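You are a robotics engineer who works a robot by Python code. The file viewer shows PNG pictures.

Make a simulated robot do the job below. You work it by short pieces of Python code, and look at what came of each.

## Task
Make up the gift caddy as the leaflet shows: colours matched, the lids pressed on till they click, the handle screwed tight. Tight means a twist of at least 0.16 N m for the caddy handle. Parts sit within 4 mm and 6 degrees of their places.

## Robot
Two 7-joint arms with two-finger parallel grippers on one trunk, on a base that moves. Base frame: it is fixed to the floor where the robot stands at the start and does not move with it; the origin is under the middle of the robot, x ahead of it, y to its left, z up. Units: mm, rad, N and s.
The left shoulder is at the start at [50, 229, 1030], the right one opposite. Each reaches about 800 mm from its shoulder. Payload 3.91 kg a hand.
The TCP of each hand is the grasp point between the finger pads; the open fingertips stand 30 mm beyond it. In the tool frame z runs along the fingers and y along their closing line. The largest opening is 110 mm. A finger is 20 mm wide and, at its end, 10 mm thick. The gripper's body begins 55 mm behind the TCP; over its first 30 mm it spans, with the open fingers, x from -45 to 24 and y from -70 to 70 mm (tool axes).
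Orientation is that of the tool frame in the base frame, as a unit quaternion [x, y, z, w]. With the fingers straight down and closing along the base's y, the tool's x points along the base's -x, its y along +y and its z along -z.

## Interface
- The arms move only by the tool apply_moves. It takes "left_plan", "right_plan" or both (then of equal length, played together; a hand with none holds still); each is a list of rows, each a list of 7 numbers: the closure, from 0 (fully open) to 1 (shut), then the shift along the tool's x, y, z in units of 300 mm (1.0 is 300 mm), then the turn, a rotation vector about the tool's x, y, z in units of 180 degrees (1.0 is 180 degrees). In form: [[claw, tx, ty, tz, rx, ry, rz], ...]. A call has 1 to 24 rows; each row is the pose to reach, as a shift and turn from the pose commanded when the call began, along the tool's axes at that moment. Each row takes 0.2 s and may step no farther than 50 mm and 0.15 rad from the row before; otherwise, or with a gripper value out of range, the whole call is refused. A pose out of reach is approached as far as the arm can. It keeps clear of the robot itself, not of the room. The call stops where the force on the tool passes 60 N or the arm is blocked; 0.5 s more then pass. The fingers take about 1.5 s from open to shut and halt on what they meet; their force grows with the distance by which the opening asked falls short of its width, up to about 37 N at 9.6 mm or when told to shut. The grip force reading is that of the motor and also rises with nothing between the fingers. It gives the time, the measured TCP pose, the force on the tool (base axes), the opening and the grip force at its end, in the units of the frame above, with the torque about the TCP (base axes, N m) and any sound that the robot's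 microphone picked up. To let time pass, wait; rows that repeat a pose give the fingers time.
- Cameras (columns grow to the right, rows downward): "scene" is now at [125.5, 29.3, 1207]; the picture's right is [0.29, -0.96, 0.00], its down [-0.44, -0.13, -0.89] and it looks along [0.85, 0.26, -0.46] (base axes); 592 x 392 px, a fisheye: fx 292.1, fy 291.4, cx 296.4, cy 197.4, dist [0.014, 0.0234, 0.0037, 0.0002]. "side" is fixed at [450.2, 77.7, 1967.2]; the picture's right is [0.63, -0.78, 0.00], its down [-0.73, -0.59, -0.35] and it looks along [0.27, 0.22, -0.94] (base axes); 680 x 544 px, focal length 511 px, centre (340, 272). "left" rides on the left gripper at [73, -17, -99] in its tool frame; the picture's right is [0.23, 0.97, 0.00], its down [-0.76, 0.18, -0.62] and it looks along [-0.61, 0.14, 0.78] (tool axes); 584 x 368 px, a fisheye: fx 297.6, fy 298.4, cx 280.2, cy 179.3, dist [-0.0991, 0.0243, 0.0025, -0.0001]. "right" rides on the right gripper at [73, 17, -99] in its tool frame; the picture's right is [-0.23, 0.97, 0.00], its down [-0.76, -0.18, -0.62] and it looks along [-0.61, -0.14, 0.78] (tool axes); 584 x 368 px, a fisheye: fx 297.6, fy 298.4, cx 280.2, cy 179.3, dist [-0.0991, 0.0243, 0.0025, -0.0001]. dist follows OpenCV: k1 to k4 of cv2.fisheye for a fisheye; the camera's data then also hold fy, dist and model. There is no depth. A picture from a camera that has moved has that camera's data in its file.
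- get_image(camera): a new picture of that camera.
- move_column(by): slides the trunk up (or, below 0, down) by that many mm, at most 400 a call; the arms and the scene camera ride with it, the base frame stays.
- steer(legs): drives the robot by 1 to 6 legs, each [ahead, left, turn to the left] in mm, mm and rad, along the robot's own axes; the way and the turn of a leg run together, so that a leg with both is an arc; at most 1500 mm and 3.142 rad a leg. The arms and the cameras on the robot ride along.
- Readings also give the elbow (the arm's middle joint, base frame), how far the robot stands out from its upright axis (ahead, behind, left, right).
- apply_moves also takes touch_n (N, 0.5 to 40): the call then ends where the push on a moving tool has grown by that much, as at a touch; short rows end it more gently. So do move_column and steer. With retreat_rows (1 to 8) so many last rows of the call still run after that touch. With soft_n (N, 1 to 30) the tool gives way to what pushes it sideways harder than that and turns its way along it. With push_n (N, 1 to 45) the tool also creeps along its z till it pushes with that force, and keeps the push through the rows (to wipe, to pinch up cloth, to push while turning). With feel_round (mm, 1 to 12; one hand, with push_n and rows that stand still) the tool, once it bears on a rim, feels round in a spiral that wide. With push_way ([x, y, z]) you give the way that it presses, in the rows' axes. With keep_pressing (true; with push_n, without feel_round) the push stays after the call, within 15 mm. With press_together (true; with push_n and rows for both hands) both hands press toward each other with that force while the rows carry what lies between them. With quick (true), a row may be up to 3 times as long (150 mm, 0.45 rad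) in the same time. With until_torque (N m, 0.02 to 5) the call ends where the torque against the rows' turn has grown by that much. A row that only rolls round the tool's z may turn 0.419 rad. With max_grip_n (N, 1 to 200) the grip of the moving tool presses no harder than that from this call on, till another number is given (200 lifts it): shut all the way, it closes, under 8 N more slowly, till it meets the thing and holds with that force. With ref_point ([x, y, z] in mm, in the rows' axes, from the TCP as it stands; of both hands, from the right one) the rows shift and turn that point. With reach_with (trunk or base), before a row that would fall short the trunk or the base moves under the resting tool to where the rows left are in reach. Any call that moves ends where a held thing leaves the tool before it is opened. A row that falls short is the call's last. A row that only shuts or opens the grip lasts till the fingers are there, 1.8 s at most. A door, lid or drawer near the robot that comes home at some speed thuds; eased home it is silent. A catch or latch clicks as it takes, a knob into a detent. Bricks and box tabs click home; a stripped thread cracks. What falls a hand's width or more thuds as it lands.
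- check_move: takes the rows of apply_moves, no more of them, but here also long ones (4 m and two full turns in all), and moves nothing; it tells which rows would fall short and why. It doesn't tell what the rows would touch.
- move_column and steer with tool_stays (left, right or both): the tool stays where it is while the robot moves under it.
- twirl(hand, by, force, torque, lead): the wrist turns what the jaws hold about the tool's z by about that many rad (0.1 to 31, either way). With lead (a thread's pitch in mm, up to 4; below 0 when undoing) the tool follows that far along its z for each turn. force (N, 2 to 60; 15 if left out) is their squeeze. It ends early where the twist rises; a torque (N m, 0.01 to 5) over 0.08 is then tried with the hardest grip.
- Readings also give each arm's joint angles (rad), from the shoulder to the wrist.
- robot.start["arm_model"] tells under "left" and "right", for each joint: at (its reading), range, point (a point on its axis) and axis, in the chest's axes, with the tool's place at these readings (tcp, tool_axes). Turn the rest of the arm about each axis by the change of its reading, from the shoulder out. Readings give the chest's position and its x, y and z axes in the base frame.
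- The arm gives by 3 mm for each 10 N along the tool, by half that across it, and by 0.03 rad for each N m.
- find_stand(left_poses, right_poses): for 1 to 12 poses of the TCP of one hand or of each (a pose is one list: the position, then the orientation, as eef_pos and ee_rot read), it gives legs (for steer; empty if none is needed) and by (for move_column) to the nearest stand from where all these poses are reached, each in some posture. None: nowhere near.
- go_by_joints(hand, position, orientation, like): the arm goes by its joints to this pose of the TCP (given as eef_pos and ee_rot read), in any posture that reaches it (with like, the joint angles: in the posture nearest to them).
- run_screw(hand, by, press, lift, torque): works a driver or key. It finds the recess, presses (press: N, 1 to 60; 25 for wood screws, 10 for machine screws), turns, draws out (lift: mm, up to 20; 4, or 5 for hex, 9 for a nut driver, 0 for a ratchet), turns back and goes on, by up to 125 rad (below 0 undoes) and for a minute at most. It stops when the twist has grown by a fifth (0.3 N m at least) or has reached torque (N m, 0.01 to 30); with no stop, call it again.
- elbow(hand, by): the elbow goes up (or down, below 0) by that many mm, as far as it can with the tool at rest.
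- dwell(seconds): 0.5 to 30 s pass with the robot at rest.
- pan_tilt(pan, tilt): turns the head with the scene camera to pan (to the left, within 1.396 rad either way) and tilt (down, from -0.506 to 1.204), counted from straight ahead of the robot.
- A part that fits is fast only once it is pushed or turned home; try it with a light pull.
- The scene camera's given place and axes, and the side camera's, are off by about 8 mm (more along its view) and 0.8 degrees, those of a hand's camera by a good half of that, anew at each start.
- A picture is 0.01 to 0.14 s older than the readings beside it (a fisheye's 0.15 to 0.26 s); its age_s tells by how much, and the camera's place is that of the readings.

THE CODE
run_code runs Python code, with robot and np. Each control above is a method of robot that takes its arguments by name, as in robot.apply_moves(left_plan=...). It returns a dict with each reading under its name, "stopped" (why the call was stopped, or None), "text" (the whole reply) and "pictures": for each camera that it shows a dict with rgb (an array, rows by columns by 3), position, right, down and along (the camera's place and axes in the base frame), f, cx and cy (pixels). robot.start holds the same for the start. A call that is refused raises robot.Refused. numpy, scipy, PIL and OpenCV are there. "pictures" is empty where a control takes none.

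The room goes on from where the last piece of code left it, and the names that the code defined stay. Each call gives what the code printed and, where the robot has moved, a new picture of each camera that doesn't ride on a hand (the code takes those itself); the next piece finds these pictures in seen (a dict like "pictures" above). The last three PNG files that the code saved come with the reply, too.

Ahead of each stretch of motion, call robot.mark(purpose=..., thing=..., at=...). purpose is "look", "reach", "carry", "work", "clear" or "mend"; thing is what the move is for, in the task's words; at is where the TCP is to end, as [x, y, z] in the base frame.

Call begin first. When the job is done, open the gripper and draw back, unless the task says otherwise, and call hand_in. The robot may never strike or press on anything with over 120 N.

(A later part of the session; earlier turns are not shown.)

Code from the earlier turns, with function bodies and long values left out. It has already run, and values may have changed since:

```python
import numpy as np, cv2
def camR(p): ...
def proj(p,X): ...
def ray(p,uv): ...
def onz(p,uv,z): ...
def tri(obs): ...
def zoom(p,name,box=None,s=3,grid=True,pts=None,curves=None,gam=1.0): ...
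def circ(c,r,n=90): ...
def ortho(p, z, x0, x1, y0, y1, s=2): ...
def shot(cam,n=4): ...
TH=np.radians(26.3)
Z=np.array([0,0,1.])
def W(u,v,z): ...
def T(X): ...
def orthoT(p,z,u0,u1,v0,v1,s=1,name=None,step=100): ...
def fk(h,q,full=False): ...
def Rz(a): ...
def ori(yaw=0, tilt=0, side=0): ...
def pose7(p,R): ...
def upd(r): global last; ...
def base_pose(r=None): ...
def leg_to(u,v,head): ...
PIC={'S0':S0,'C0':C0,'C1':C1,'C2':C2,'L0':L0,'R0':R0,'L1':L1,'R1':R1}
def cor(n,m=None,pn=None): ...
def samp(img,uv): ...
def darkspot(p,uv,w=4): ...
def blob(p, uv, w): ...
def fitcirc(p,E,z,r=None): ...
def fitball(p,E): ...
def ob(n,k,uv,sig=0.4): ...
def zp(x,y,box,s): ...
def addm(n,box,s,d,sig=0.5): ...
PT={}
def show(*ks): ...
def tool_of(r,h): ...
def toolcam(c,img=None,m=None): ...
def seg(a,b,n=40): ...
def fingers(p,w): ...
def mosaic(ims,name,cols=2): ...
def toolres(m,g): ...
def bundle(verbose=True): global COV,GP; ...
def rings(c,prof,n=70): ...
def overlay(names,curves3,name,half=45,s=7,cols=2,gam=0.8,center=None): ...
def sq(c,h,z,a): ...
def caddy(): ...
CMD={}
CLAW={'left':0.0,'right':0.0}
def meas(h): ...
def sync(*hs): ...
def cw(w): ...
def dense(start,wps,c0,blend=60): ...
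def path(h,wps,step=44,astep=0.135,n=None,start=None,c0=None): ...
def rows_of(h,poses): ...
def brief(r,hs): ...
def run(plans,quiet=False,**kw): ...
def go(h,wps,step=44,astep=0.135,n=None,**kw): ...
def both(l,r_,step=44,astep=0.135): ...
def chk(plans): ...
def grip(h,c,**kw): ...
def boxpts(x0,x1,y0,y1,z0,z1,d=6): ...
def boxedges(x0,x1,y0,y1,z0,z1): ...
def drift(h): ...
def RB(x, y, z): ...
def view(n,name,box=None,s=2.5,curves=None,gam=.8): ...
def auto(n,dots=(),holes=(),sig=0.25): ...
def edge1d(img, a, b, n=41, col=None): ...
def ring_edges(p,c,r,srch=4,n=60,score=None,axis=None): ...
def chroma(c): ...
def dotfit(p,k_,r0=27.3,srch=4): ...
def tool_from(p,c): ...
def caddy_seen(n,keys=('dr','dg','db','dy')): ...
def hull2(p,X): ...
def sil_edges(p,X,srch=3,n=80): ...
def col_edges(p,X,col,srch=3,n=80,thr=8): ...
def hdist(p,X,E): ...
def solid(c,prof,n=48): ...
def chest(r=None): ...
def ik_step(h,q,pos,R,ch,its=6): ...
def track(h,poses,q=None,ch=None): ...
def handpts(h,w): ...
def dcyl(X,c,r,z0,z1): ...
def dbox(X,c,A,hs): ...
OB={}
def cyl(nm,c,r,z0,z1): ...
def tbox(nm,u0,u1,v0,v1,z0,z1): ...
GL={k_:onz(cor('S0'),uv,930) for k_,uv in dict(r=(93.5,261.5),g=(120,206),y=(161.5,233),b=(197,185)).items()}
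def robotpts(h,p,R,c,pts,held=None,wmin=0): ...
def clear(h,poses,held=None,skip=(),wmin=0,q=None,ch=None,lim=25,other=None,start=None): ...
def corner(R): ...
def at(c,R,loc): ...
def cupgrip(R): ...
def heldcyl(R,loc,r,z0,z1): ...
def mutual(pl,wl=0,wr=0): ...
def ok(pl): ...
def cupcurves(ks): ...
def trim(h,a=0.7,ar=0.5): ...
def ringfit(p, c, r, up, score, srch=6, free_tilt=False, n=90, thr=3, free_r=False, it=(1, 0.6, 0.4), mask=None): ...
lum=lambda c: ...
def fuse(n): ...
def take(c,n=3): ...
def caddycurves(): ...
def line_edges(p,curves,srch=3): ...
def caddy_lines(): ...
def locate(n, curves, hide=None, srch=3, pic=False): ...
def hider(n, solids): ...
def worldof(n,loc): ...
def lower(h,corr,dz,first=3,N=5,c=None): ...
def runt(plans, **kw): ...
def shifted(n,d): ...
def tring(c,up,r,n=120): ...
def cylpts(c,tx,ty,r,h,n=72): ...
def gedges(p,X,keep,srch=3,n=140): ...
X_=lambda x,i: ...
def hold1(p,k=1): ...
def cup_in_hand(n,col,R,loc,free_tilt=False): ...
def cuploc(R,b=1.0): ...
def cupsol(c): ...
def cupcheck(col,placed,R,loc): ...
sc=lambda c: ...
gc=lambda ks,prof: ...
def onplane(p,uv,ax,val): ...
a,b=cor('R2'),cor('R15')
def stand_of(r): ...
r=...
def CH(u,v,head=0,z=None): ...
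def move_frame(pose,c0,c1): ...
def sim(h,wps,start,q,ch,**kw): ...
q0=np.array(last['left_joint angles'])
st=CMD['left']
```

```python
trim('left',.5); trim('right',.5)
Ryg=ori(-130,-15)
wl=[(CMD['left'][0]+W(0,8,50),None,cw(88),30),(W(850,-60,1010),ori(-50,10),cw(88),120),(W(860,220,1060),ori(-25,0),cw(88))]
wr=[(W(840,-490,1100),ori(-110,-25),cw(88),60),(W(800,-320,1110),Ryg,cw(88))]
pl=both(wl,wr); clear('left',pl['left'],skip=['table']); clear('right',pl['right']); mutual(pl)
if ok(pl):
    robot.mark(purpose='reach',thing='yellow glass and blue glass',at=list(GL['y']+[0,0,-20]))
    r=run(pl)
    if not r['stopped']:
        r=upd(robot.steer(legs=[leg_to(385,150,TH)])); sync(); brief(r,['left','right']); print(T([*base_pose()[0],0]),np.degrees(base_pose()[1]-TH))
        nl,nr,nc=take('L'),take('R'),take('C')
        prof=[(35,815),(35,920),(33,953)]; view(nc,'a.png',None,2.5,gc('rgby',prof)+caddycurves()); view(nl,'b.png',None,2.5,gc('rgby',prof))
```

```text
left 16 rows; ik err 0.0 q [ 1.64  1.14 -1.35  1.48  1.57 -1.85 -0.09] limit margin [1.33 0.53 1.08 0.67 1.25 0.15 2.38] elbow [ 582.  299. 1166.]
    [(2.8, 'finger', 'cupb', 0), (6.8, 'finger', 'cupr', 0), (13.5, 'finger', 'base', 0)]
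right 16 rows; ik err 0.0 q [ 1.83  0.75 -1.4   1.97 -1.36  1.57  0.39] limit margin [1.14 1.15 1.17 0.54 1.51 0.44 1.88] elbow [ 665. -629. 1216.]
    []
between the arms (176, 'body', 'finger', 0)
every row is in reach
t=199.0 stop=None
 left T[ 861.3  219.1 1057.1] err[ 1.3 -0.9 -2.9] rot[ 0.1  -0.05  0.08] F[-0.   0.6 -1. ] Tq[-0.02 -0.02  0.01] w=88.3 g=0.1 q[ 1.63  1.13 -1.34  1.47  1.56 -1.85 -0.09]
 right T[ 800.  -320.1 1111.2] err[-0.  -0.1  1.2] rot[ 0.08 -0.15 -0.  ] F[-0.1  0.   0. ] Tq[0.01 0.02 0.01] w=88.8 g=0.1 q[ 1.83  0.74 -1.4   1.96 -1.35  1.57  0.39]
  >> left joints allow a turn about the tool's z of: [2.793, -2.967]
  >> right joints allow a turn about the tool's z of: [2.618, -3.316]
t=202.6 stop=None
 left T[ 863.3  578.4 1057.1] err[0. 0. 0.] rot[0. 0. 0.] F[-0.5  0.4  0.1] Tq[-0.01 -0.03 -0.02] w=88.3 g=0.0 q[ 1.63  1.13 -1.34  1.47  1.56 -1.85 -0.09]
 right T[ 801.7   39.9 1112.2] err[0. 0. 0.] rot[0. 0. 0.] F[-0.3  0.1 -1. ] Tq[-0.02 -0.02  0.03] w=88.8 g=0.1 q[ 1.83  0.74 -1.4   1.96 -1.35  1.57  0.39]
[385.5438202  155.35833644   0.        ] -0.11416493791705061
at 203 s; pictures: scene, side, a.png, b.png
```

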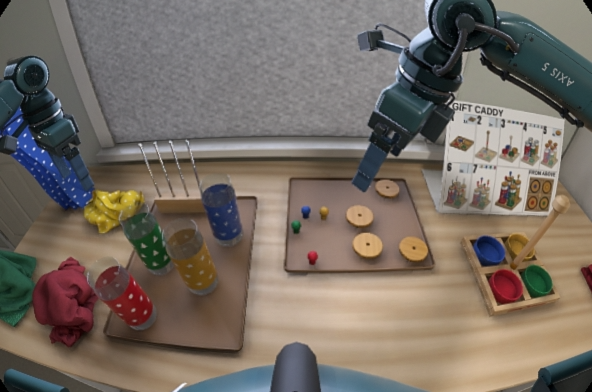

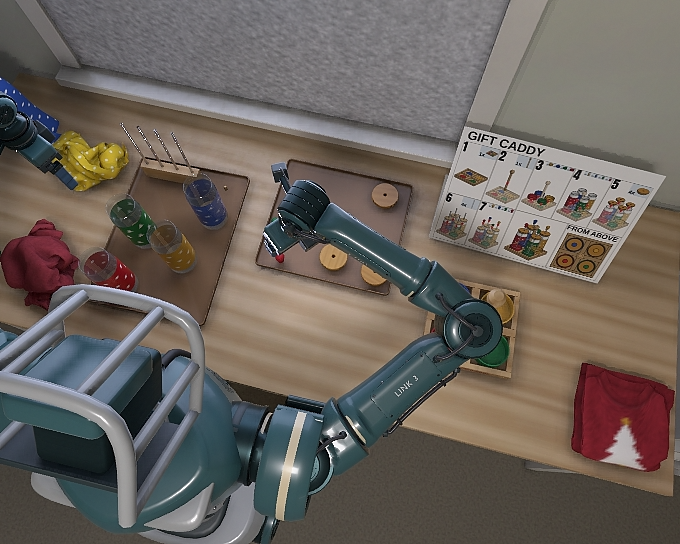

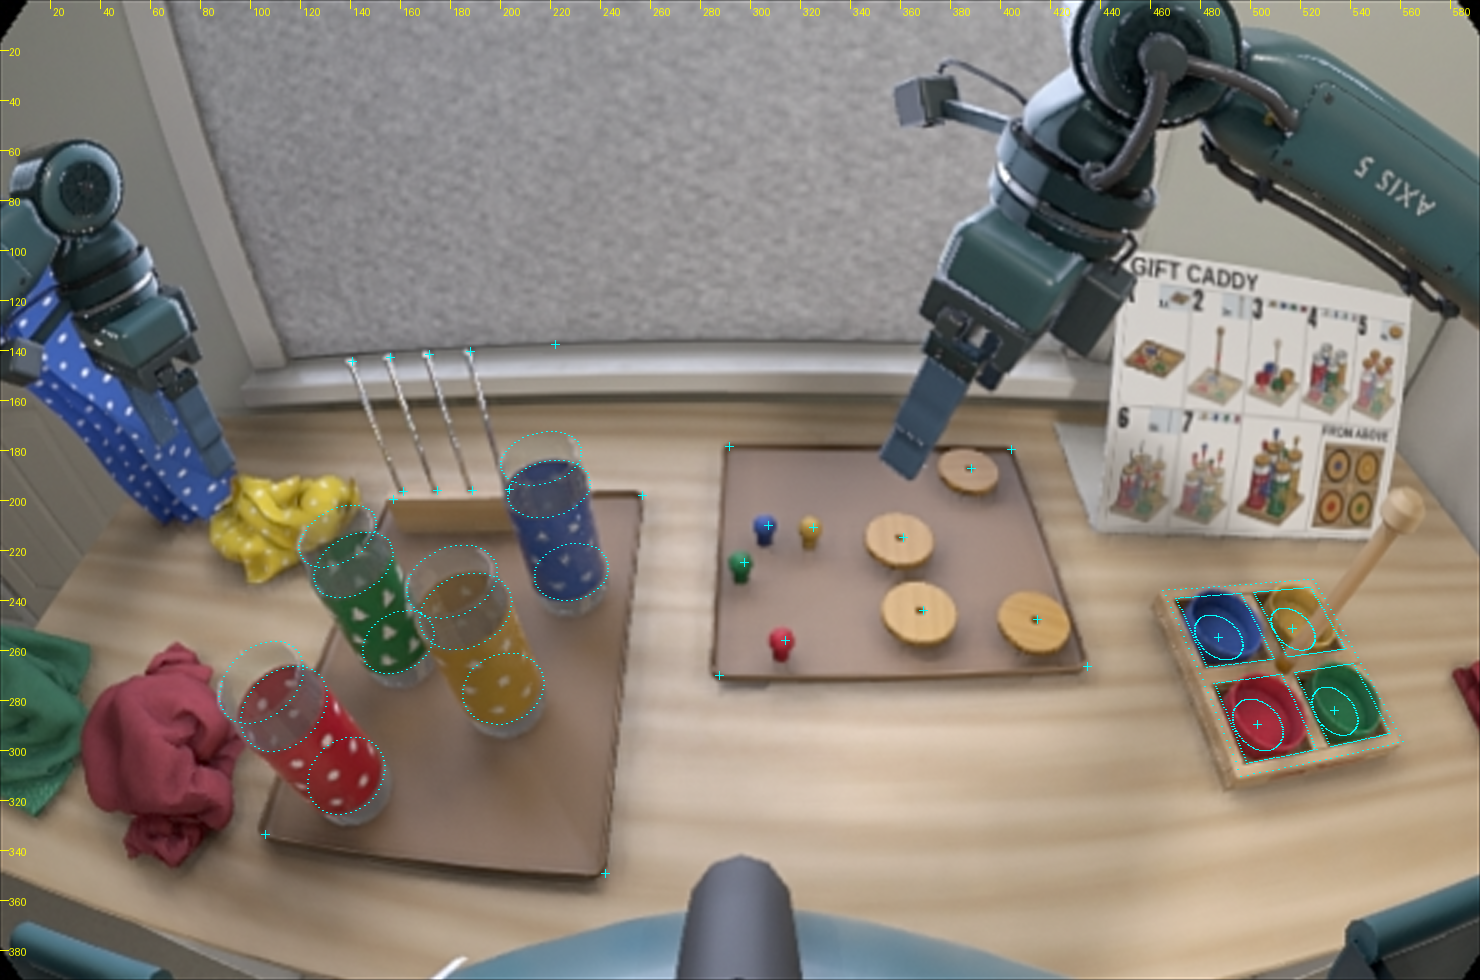

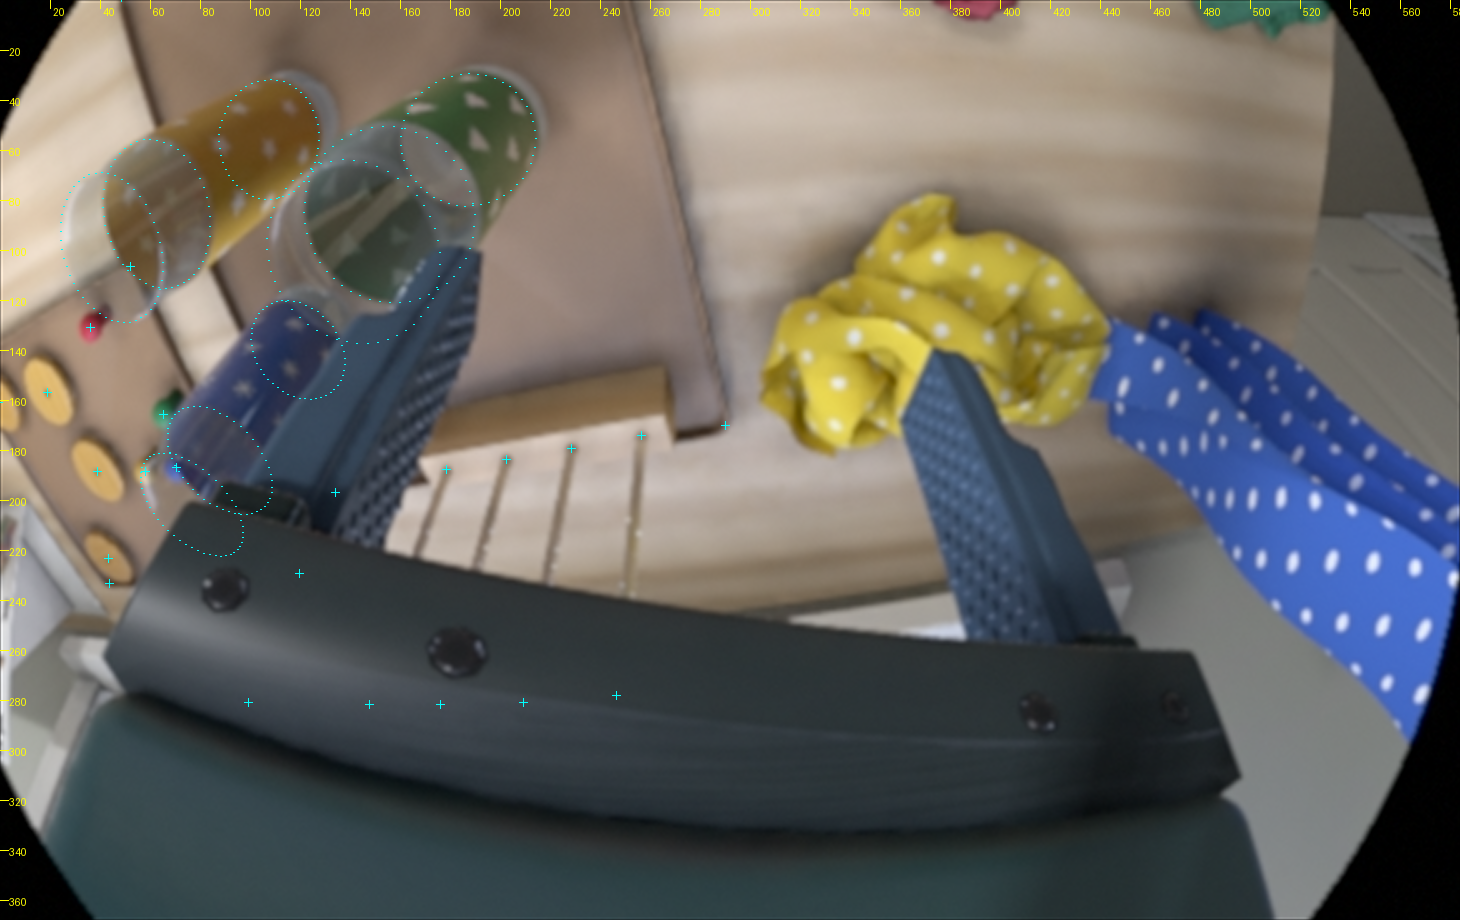

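```python
GLOC=np.array([0,0,14.])
gy=at(np.r_[GL['y'][:2],920],Ryg,GLOC)
pl={'right':path('right',[(gy+W(-15,-40,85),Ryg,cw(88),40),(gy+[0,0,62],Ryg)])}
ext={'right':pl['right']+[(gy+[0,0,d],Ryg,cw(88)) for d in(40,15,0)]}
clear('right',ext['right']); mutual(ext)
if ok(ext):
    r=run(pl); trim('right',.7); nr=take('R')
    view(nr,'a.png',(100,0,480,290),4,gc('rgby',prof))
```

```text
right 12 rows; ik err 0.0 q [ 1.58 -0.24 -1.7   1.27 -1.69  1.24  0.67] limit margin [1.14 0.16 0.87 0.55 1.18 0.45 2.29] elbow [ 732.   18. 1152.]
    [(9.0, 'finger', 'gly', 9)]
between the arms (114, 'body', 'cam', 8)
every row is in reach
t=204.9 stop=None
 right T[800.5 352.5 993.8] err[-3.1  0.8 -1.7] rot[-0.22  0.02  0.17] F[-0.2  0.2  0.3] Tq[0.01 0.   0.02] w=88.8 g=0.0 q[ 1.68 -0.23 -1.6   1.28 -1.62  1.34  0.65]
  >> right joints allow a turn about the tool's z of: [2.269, -3.665]
at 205 s; pictures: scene, side, a.png
```

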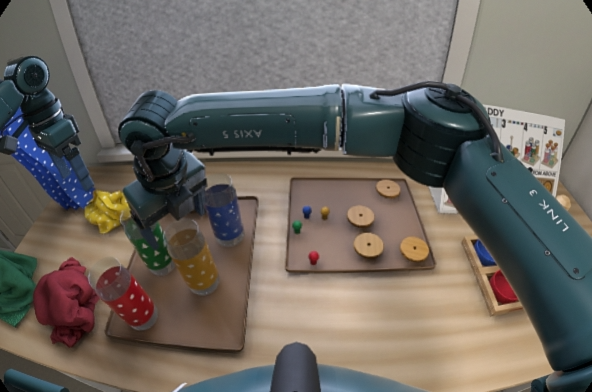

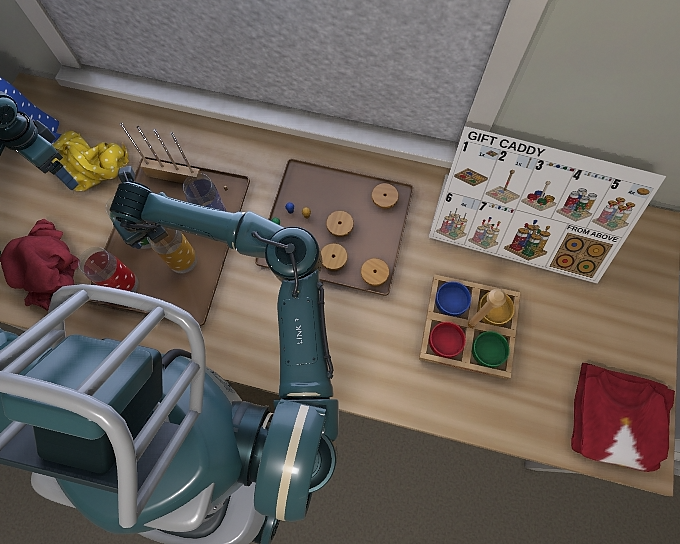

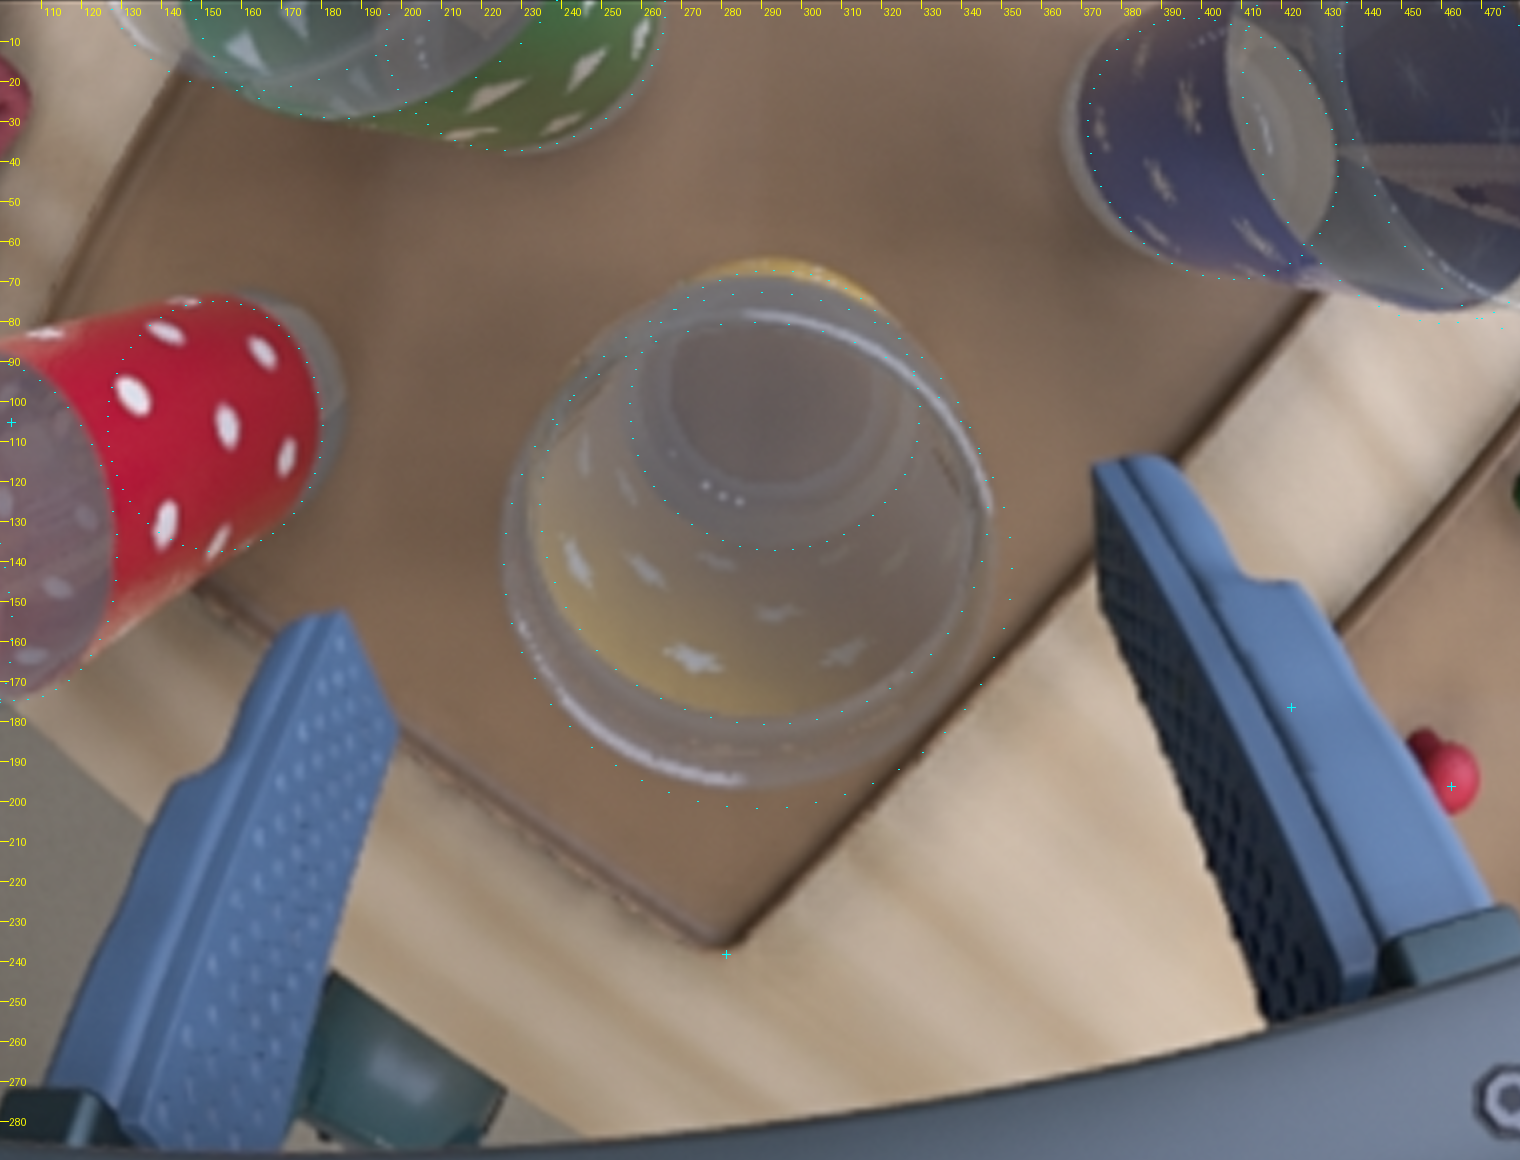

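```python
camdir=Ryg[:,0].copy(); camdir[2]=0; camdir/=np.linalg.norm(camdir)
gy=gy+1.2*camdir-0.4*Ryg[:,1]
r=go('right',[(gy,Ryg)],step=28,quiet=True)
r=grip('right',1.0,max_grip_n=28)
n0=take('R')
robot.mark(purpose='carry',thing='yellow glass',at=list(PT['dy']+[0,0,150]))
r=run({'right':[(gy+[0,0,d],Ryg,1.0) for d in(5,15,28)]})
nr=take('R')
def glassrings(c,up,prof=((35,-138),(35,-33),(32.2,0)),n=100): return [tring(c+dz*up,up,r_,n) for r_,dz in prof]
gl_c=GLOC+Ryg.T@Z*33; gl_up=Ryg.T@Z
mosaic([zoom(toolcam('R',PIC[n]),None,(170,30,400,290),3.3,curves=[proj(toolcam('R'),c) for c in glassrings(gl_c,gl_up)],gam=.8) for n in(n0,nr)],'a.png')
```

```text
t=206.0 stop=None
 right T[806.1 351.2 932.7] err[ 1.9 -1.7 -0.8] rot[-0.09  0.05  0.1 ] F[ 0.2  0.9 -0.2] Tq[0.01 0.   0.05] w=88.8 g=0.0 q[ 1.57 -0.24 -1.69  1.26 -1.69  1.24  0.66]
  >> right joints allow a turn about the tool's z of: [2.618, -3.665]
t=207.2 stop=None
 right T[806.  351.1 932.8] err[ 1.9 -1.7 -0.7] rot[-0.08  0.06 -0.06] F[-0.6 -0.7  0.3] Tq[-0.07 -0.03 -0.02] w=70.1 g=25.5 q[ 1.57 -0.24 -1.69  1.26 -1.69  1.24  0.66]
  >> right joints allow a turn about the tool's z of: [2.618, -3.665]
t=208.2 stop=None
 right T[805.8 350.7 960.7] err[ 1.6 -2.2 -0.8] rot[-0.08  0.06 -0.06] F[ 0.3 -0.1 -1.9] Tq[-0.02  0.01 -0.02] w=70.0 g=25.6 q[ 1.62 -0.23 -1.65  1.26 -1.66  1.29  0.65]
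  >> right joints allow a turn about the tool's z of: [2.269, -3.665]
at 208 s; pictures: scene, side, a.png
```

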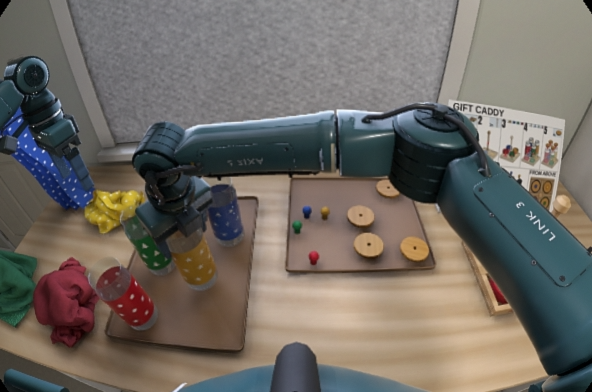

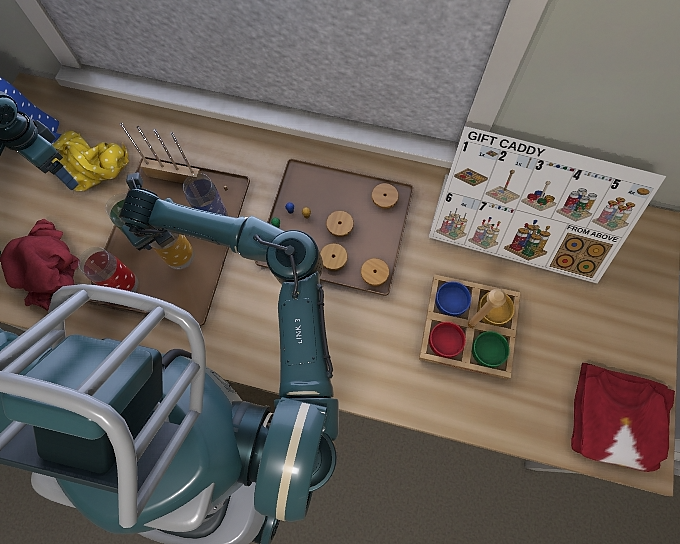

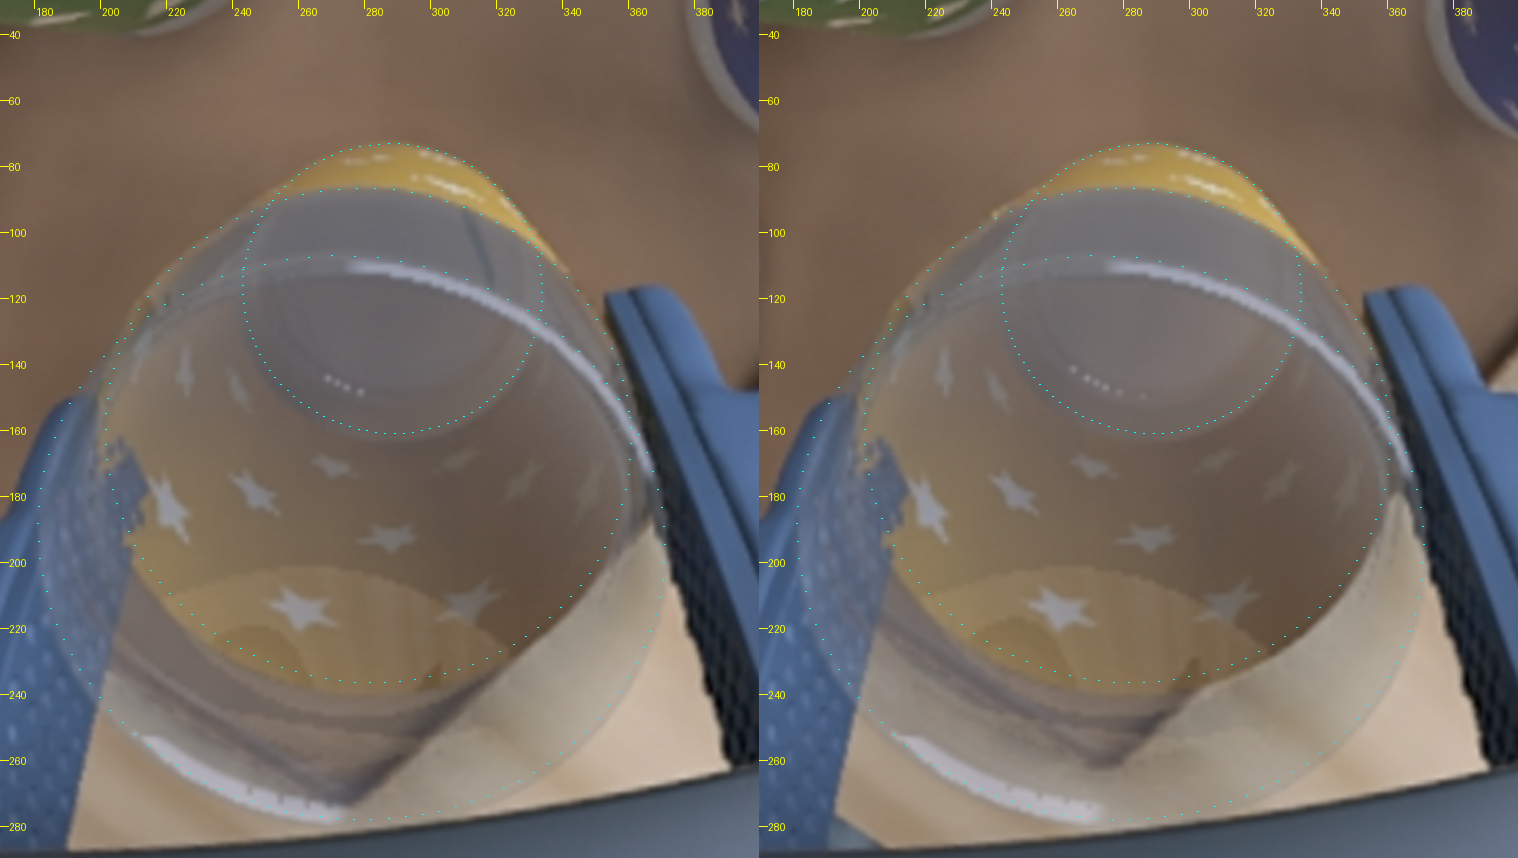

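```python
trim('right',.5); trim('left',.3)
del OB['gly']
Rbg=ori(-40,0); gb=at(np.r_[GL['b'][:2],920],Rbg,GLOC); Ry2=ori(-90,-15)
hg=lambda R:heldcyl(R,GLOC,35,-135,33)
wr=[(gy+W(-5,-15,65),Ryg,1.,40),(W(800,150,1000),ori(-115,-15),1.,100),(at(W(885,-47,985),Ry2,GLOC),Ry2)]
wl=[(W(880,500,1060),ori(-30,0),cw(88),80),(gb+W(-10,25,85),Rbg,cw(88),30),(gb+[0,0,62],Rbg)]
pl=both(wl,wr,step=40); clear('left',pl['left']); clear('right',pl['right'],hg(Ryg),['table'],70); mutual(pl,88,70)
if ok(pl):
    robot.mark(purpose='reach',thing='blue glass (right hand carries the yellow glass)',at=list(gb))
    r=run(pl); trim('left',.7); nl=take('L')
    prof=[(35,815),(35,920),(32.2,953)]
    view(nl,'a.png',(100,0,480,290),4,gc('rgb',prof))
```

```text
left 13 rows; ik err 0.1 q [ 1.54  0.51 -1.41  1.34  1.51 -1.71  0.12] limit margin [1.34 0.91 1.15 0.99 1.27 0.15 2.88] elbow [ 717.  518. 1147.]
    [(15.8, 'finger', 'glb', 12)]
right 13 rows; ik err 0.0 q [ 1.6   0.85 -1.52  1.61 -1.36  1.46 -0.81] limit margin [1.28 0.18 0.93 0.64 1.22 0.54 2.2 ] elbow [ 656. -293. 1159.]
    []
between the arms (108, 'body', 'cam', 0)
every row is in reach
t=211.3 stop=None
 left T[935.7 315.4 994.1] err[ 1.6  1.  -1.9] rot[-0.23  0.28 -0.08] F[ 0.3 -0.1 -0.1] Tq[ 0.01 -0.    0.02] w=88.3 g=0.1 q[ 1.53  0.51 -1.42  1.32  1.51 -1.7   0.11]
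 right T[884.1 -49.5 998. ] err[-0.9  1.1 -0.5] rot[ 0.28  0.07 -0.4 ] F[ 0.4  0.1 -1.5] Tq[-0.04  0.01  0.  ] w=70.1 g=25.1 q[ 1.58  0.85 -1.5   1.61 -1.37  1.46 -0.8 ]
  >> left joints allow a turn about the tool's z of: [2.967, -2.793]
  >> right joints allow a turn about the tool's z of: [3.84, -2.094]
at 211 s; pictures: scene, side, a.png
```

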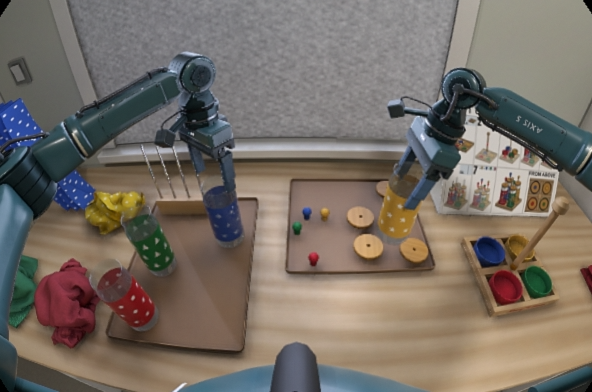

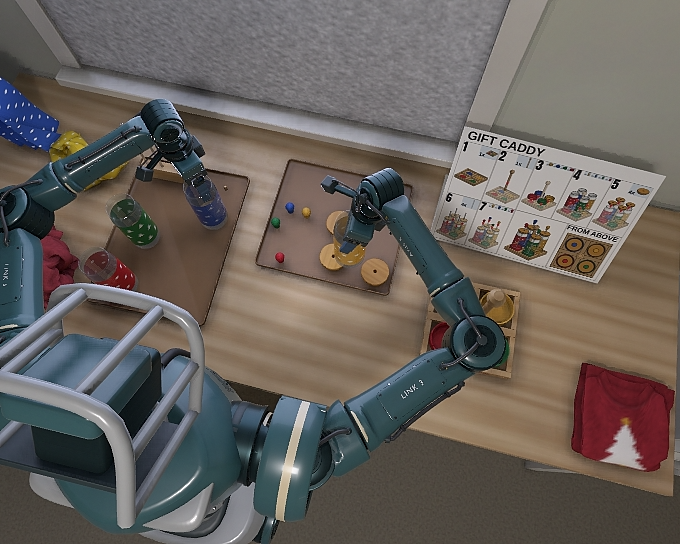

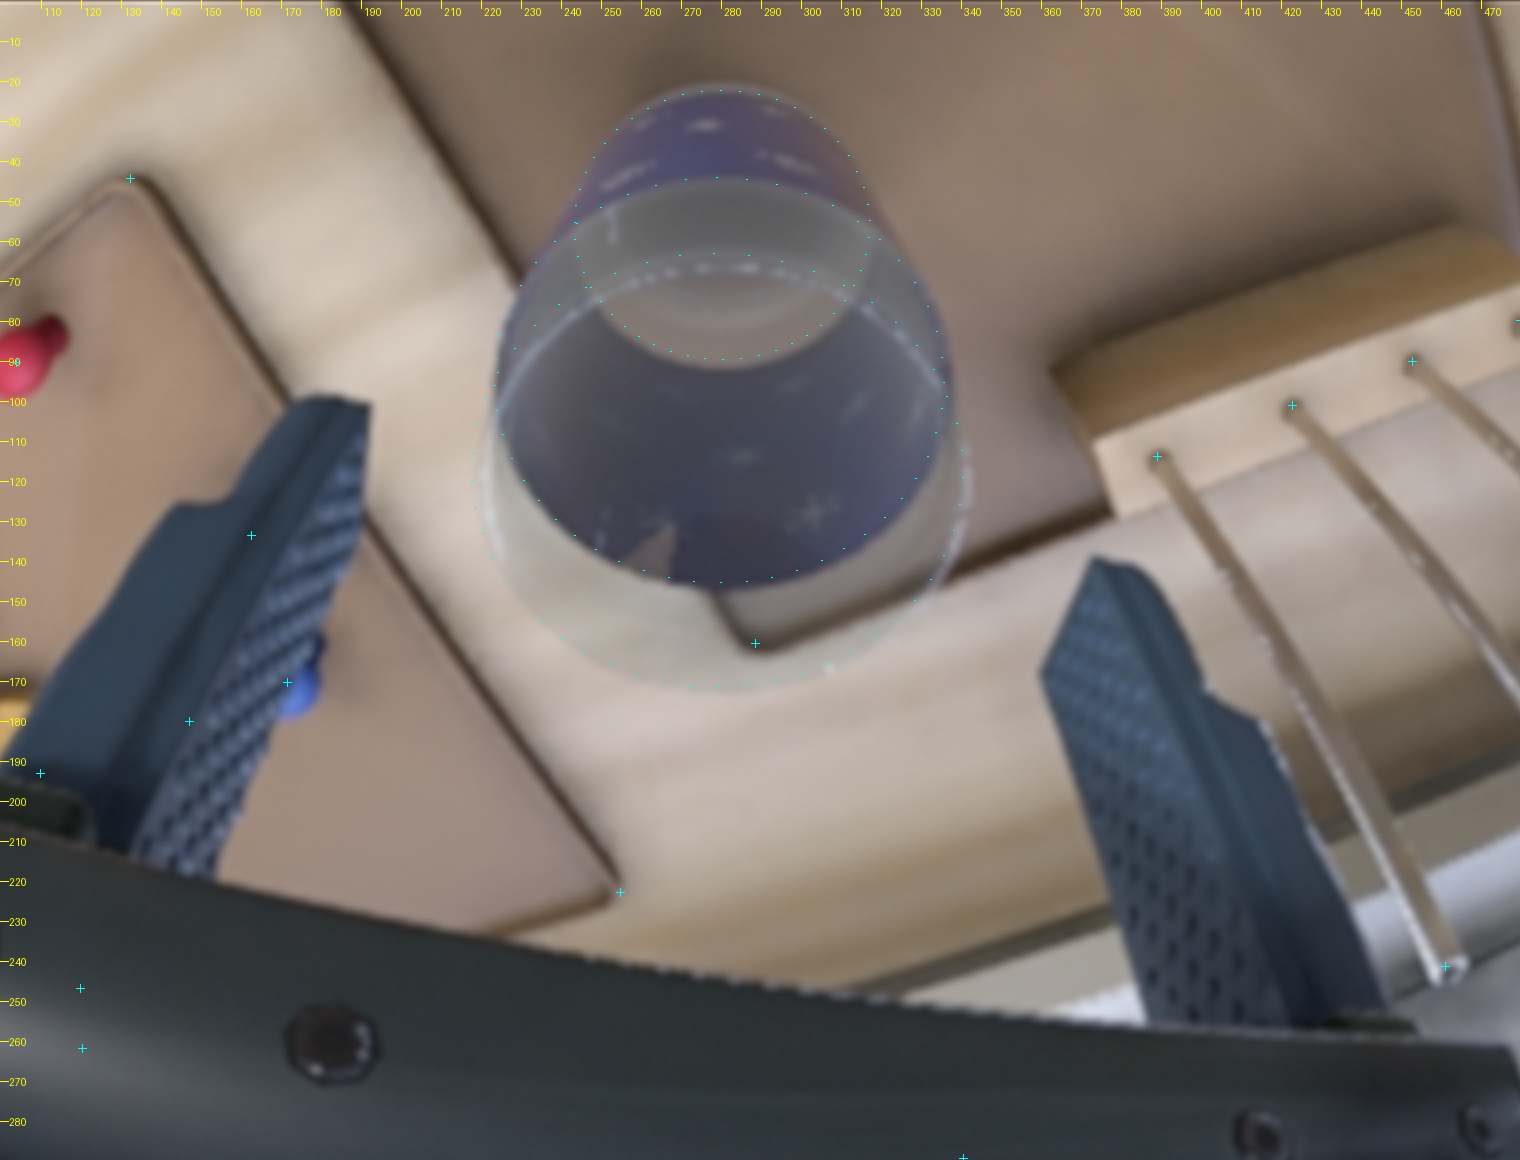

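```python
gb=gb-0.5*Rbg[:,0]+0.3*Rbg[:,1]
r=go('left',[(gb,Rbg)],step=28,quiet=True)
r=grip('left',1.0,max_grip_n=28)
del OB['glb']
Rb2=ori(-90,0)
wl=[(gb+W(0,0,65),Rbg,1.,35),(at(W(860,175,985),ori(-75,0),GLOC),ori(-75,0))]
pl={'left':path('left',wl,step=36)}; clear('left',pl['left'],hg(Rbg),['table'],70); mutual(pl,70,70)
robot.mark(purpose='carry',thing='blue glass and yellow glass',at=list(PT['db']+[0,0,152]))
if abs(last['left_width']-70)<1.5 and ok(pl):
    r=run(pl)
    if not r['stopped']:
        r=upd(robot.steer(legs=[leg_to(385,-205,TH)])); sync(); brief(r,['left','right']); print(T([*base_pose()[0],0]),np.degrees(base_pose()[1]-TH))
        nl,nr,nc=take('L'),take('R'),take('C')
        gb_c=GLOC+Rbg.T@Z*33; gb_up=Rbg.T@Z
        def cuprings(): return [circ(PT[k_]+[0,0,26],40) for k_ in('dr','dg','db','dy')]
        zoom(toolcam('L',PIC[nl]),'a.png',(100,0,480,290),3,curves=[proj(toolcam('L'),c) for c in glassrings(gb_c,gb_up)]+[proj(cor(nl),c) for c in cuprings()],gam=.8)
        zoom(toolcam('R',PIC[nr]),'b.png',(60,0,480,290),3.4,curves=[proj(toolcam('R'),c) for c in glassrings(gl_c,gl_up)]+[proj(cor(nr),c) for c in cuprings()],gam=.8)
```

```text
t=212.7 stop=None
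 left T[933.8 314.  935.1] err[-0.9 -0.3  1.1] rot[ 0.22  0.13 -0.08] F[ 0.6 -0.4 -1.1] Tq[-0.03  0.   -0.02] w=88.3 g=0.0 q[ 1.43  0.51 -1.44  1.33  1.44 -1.6   0.12]
  >> left joints allow a turn about the tool's z of: [2.967, -2.793]
t=213.9 stop=None
 left T[933.5 314.1 935.4] err[-1.1 -0.2  1.4] rot[0.16 0.03 0.03] F[ 0.9 -0.1  0.4] Tq[-0.03  0.03 -0.01] w=70.0 g=25.2 q[ 1.43  0.51 -1.44  1.33  1.44 -1.6   0.12]
  >> left joints allow a turn about the tool's z of: [2.967, -2.793]
left 8 rows; ik err 0.0 q [ 1.53  0.27 -1.41  1.5   1.52 -1.71 -0.09] limit margin [1.44 0.67 1.13 1.02 1.34 0.29 2.87] elbow [ 740.  447. 1147.]
    []
between the arms (113, 'body', 'cam', 7)
every row is in reach
t=216.0 stop=None
 left T[ 858.9  174.4 1001.1] err[-1.1 -0.6  2.1] rot[ 0.15 -0.18  0.29] F[ 0.  -0.9 -2.2] Tq[-0.03  0.01  0.02] w=70.0 g=25.9 q[ 1.54  0.27 -1.41  1.5   1.52 -1.72 -0.08]
  >> left joints allow a turn about the tool's z of: [2.793, -3.142]
t=219.5 stop=None
 left T[ 859.3 -182.   999.7] err[0. 0. 0.] rot[0. 0. 0.] F[ 0.9 -0.4 -1.3] Tq[ 0.03  0.02 -0.03] w=70.0 g=26.3 q[ 1.54  0.27 -1.41  1.5   1.52 -1.72 -0.08]
 right T[ 886.6 -408.4  999.1] err[0. 0. 0.] rot[0. 0. 0.] F[-0.8 -1.2 -1.1] Tq[-0.03 -0.01 -0.01] w=70.0 g=25.1 q[ 1.58  0.85 -1.5   1.61 -1.37  1.46 -0.8 ]
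[ 384.25391005 -203.85343415    0.        ] 0.04724626654390839
at 220 s; pictures: scene, side, a.png, b.png
```

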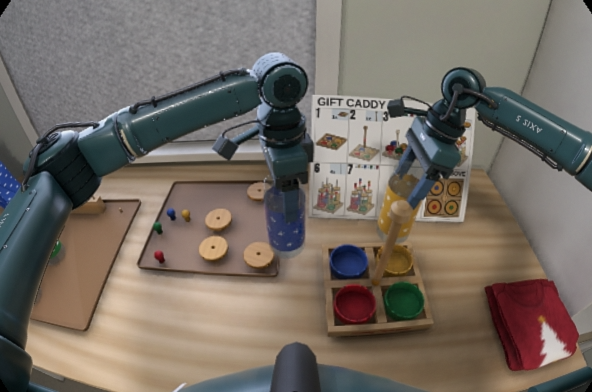

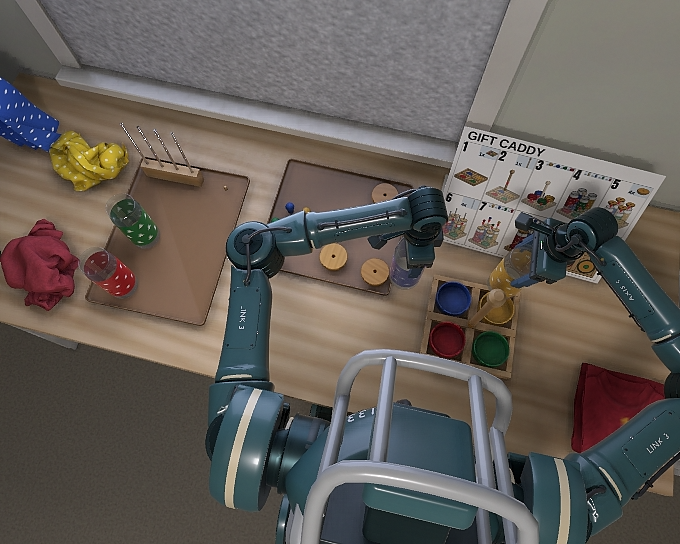

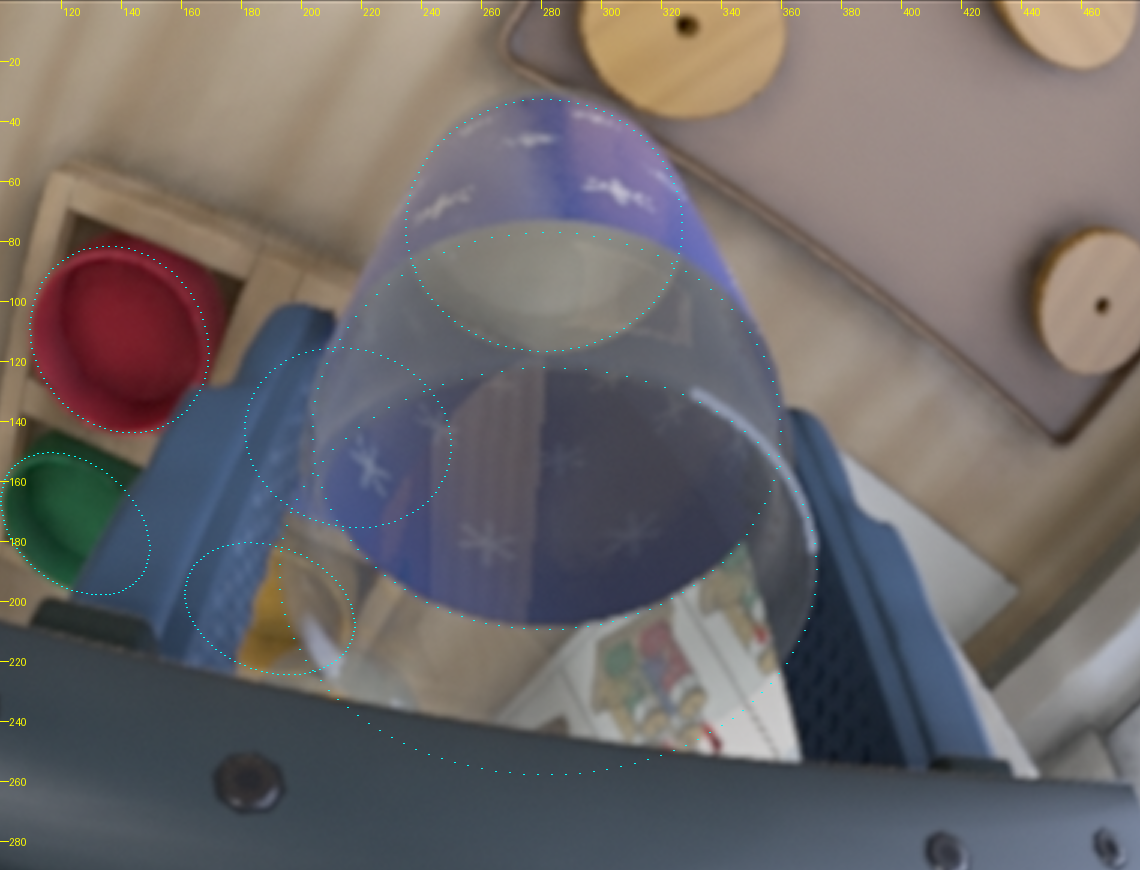

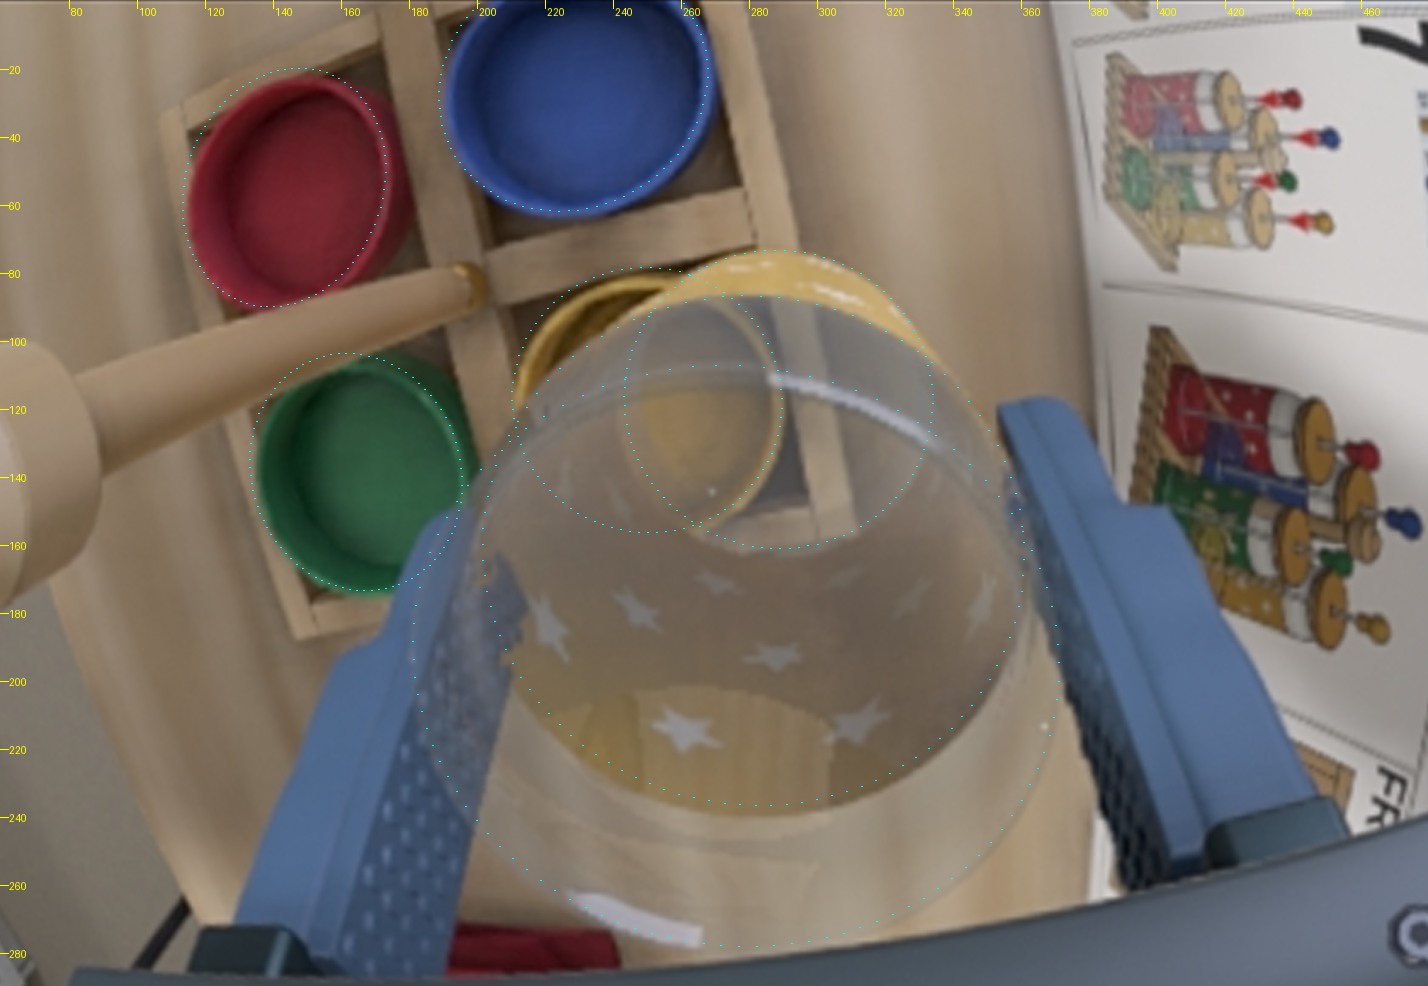

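```python
import inspect
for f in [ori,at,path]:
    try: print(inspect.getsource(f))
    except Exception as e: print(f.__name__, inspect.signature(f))
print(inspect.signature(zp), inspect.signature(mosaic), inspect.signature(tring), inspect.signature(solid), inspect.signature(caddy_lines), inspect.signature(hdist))
print(list(OB), list(PIC)[-10:])
print('GLOC',GLOC, 'gl_c',gl_c,'gl_up',gl_up,'gb_c',gb_c,'gb_up',gb_up)
for h in ('left','right'): print(h,T(meas(h)[0]).round(1), CLAW[h])
nR=take('R'); nL=take('L'); nC=take('C')
view(nR,'a.png',None,2,cuprings()); view(nL,'b.png',None,2,cuprings()); view(nC,'c.png',None,2,cuprings())
```

```text
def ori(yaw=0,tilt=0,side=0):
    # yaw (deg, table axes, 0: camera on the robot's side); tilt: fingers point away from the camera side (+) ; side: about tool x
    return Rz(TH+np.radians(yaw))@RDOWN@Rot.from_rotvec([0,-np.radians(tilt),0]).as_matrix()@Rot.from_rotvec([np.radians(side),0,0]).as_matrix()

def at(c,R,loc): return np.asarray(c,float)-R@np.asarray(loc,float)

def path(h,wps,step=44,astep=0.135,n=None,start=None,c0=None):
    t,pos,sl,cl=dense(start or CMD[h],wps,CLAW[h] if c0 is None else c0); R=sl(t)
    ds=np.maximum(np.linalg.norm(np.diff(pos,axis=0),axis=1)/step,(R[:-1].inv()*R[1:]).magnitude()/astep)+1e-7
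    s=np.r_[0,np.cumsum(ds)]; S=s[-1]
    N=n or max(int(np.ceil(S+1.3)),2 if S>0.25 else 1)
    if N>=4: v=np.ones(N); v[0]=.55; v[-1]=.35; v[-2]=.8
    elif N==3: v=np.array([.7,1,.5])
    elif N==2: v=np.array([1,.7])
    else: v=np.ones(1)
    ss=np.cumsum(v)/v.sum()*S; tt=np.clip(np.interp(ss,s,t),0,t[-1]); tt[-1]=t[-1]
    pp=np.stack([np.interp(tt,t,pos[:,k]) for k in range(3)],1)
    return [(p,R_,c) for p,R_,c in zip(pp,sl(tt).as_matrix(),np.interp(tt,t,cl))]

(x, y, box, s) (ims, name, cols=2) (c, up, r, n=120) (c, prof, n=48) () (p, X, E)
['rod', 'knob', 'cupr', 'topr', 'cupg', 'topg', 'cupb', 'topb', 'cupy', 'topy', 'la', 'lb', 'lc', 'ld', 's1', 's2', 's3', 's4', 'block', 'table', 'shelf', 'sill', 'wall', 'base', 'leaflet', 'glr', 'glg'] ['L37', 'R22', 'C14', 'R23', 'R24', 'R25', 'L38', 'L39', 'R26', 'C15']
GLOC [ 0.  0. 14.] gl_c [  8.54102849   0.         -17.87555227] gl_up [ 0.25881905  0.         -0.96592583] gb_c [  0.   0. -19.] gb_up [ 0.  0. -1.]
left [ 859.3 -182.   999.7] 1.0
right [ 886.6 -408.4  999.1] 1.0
at 220 s; pictures: a.png, b.png, c.png
```

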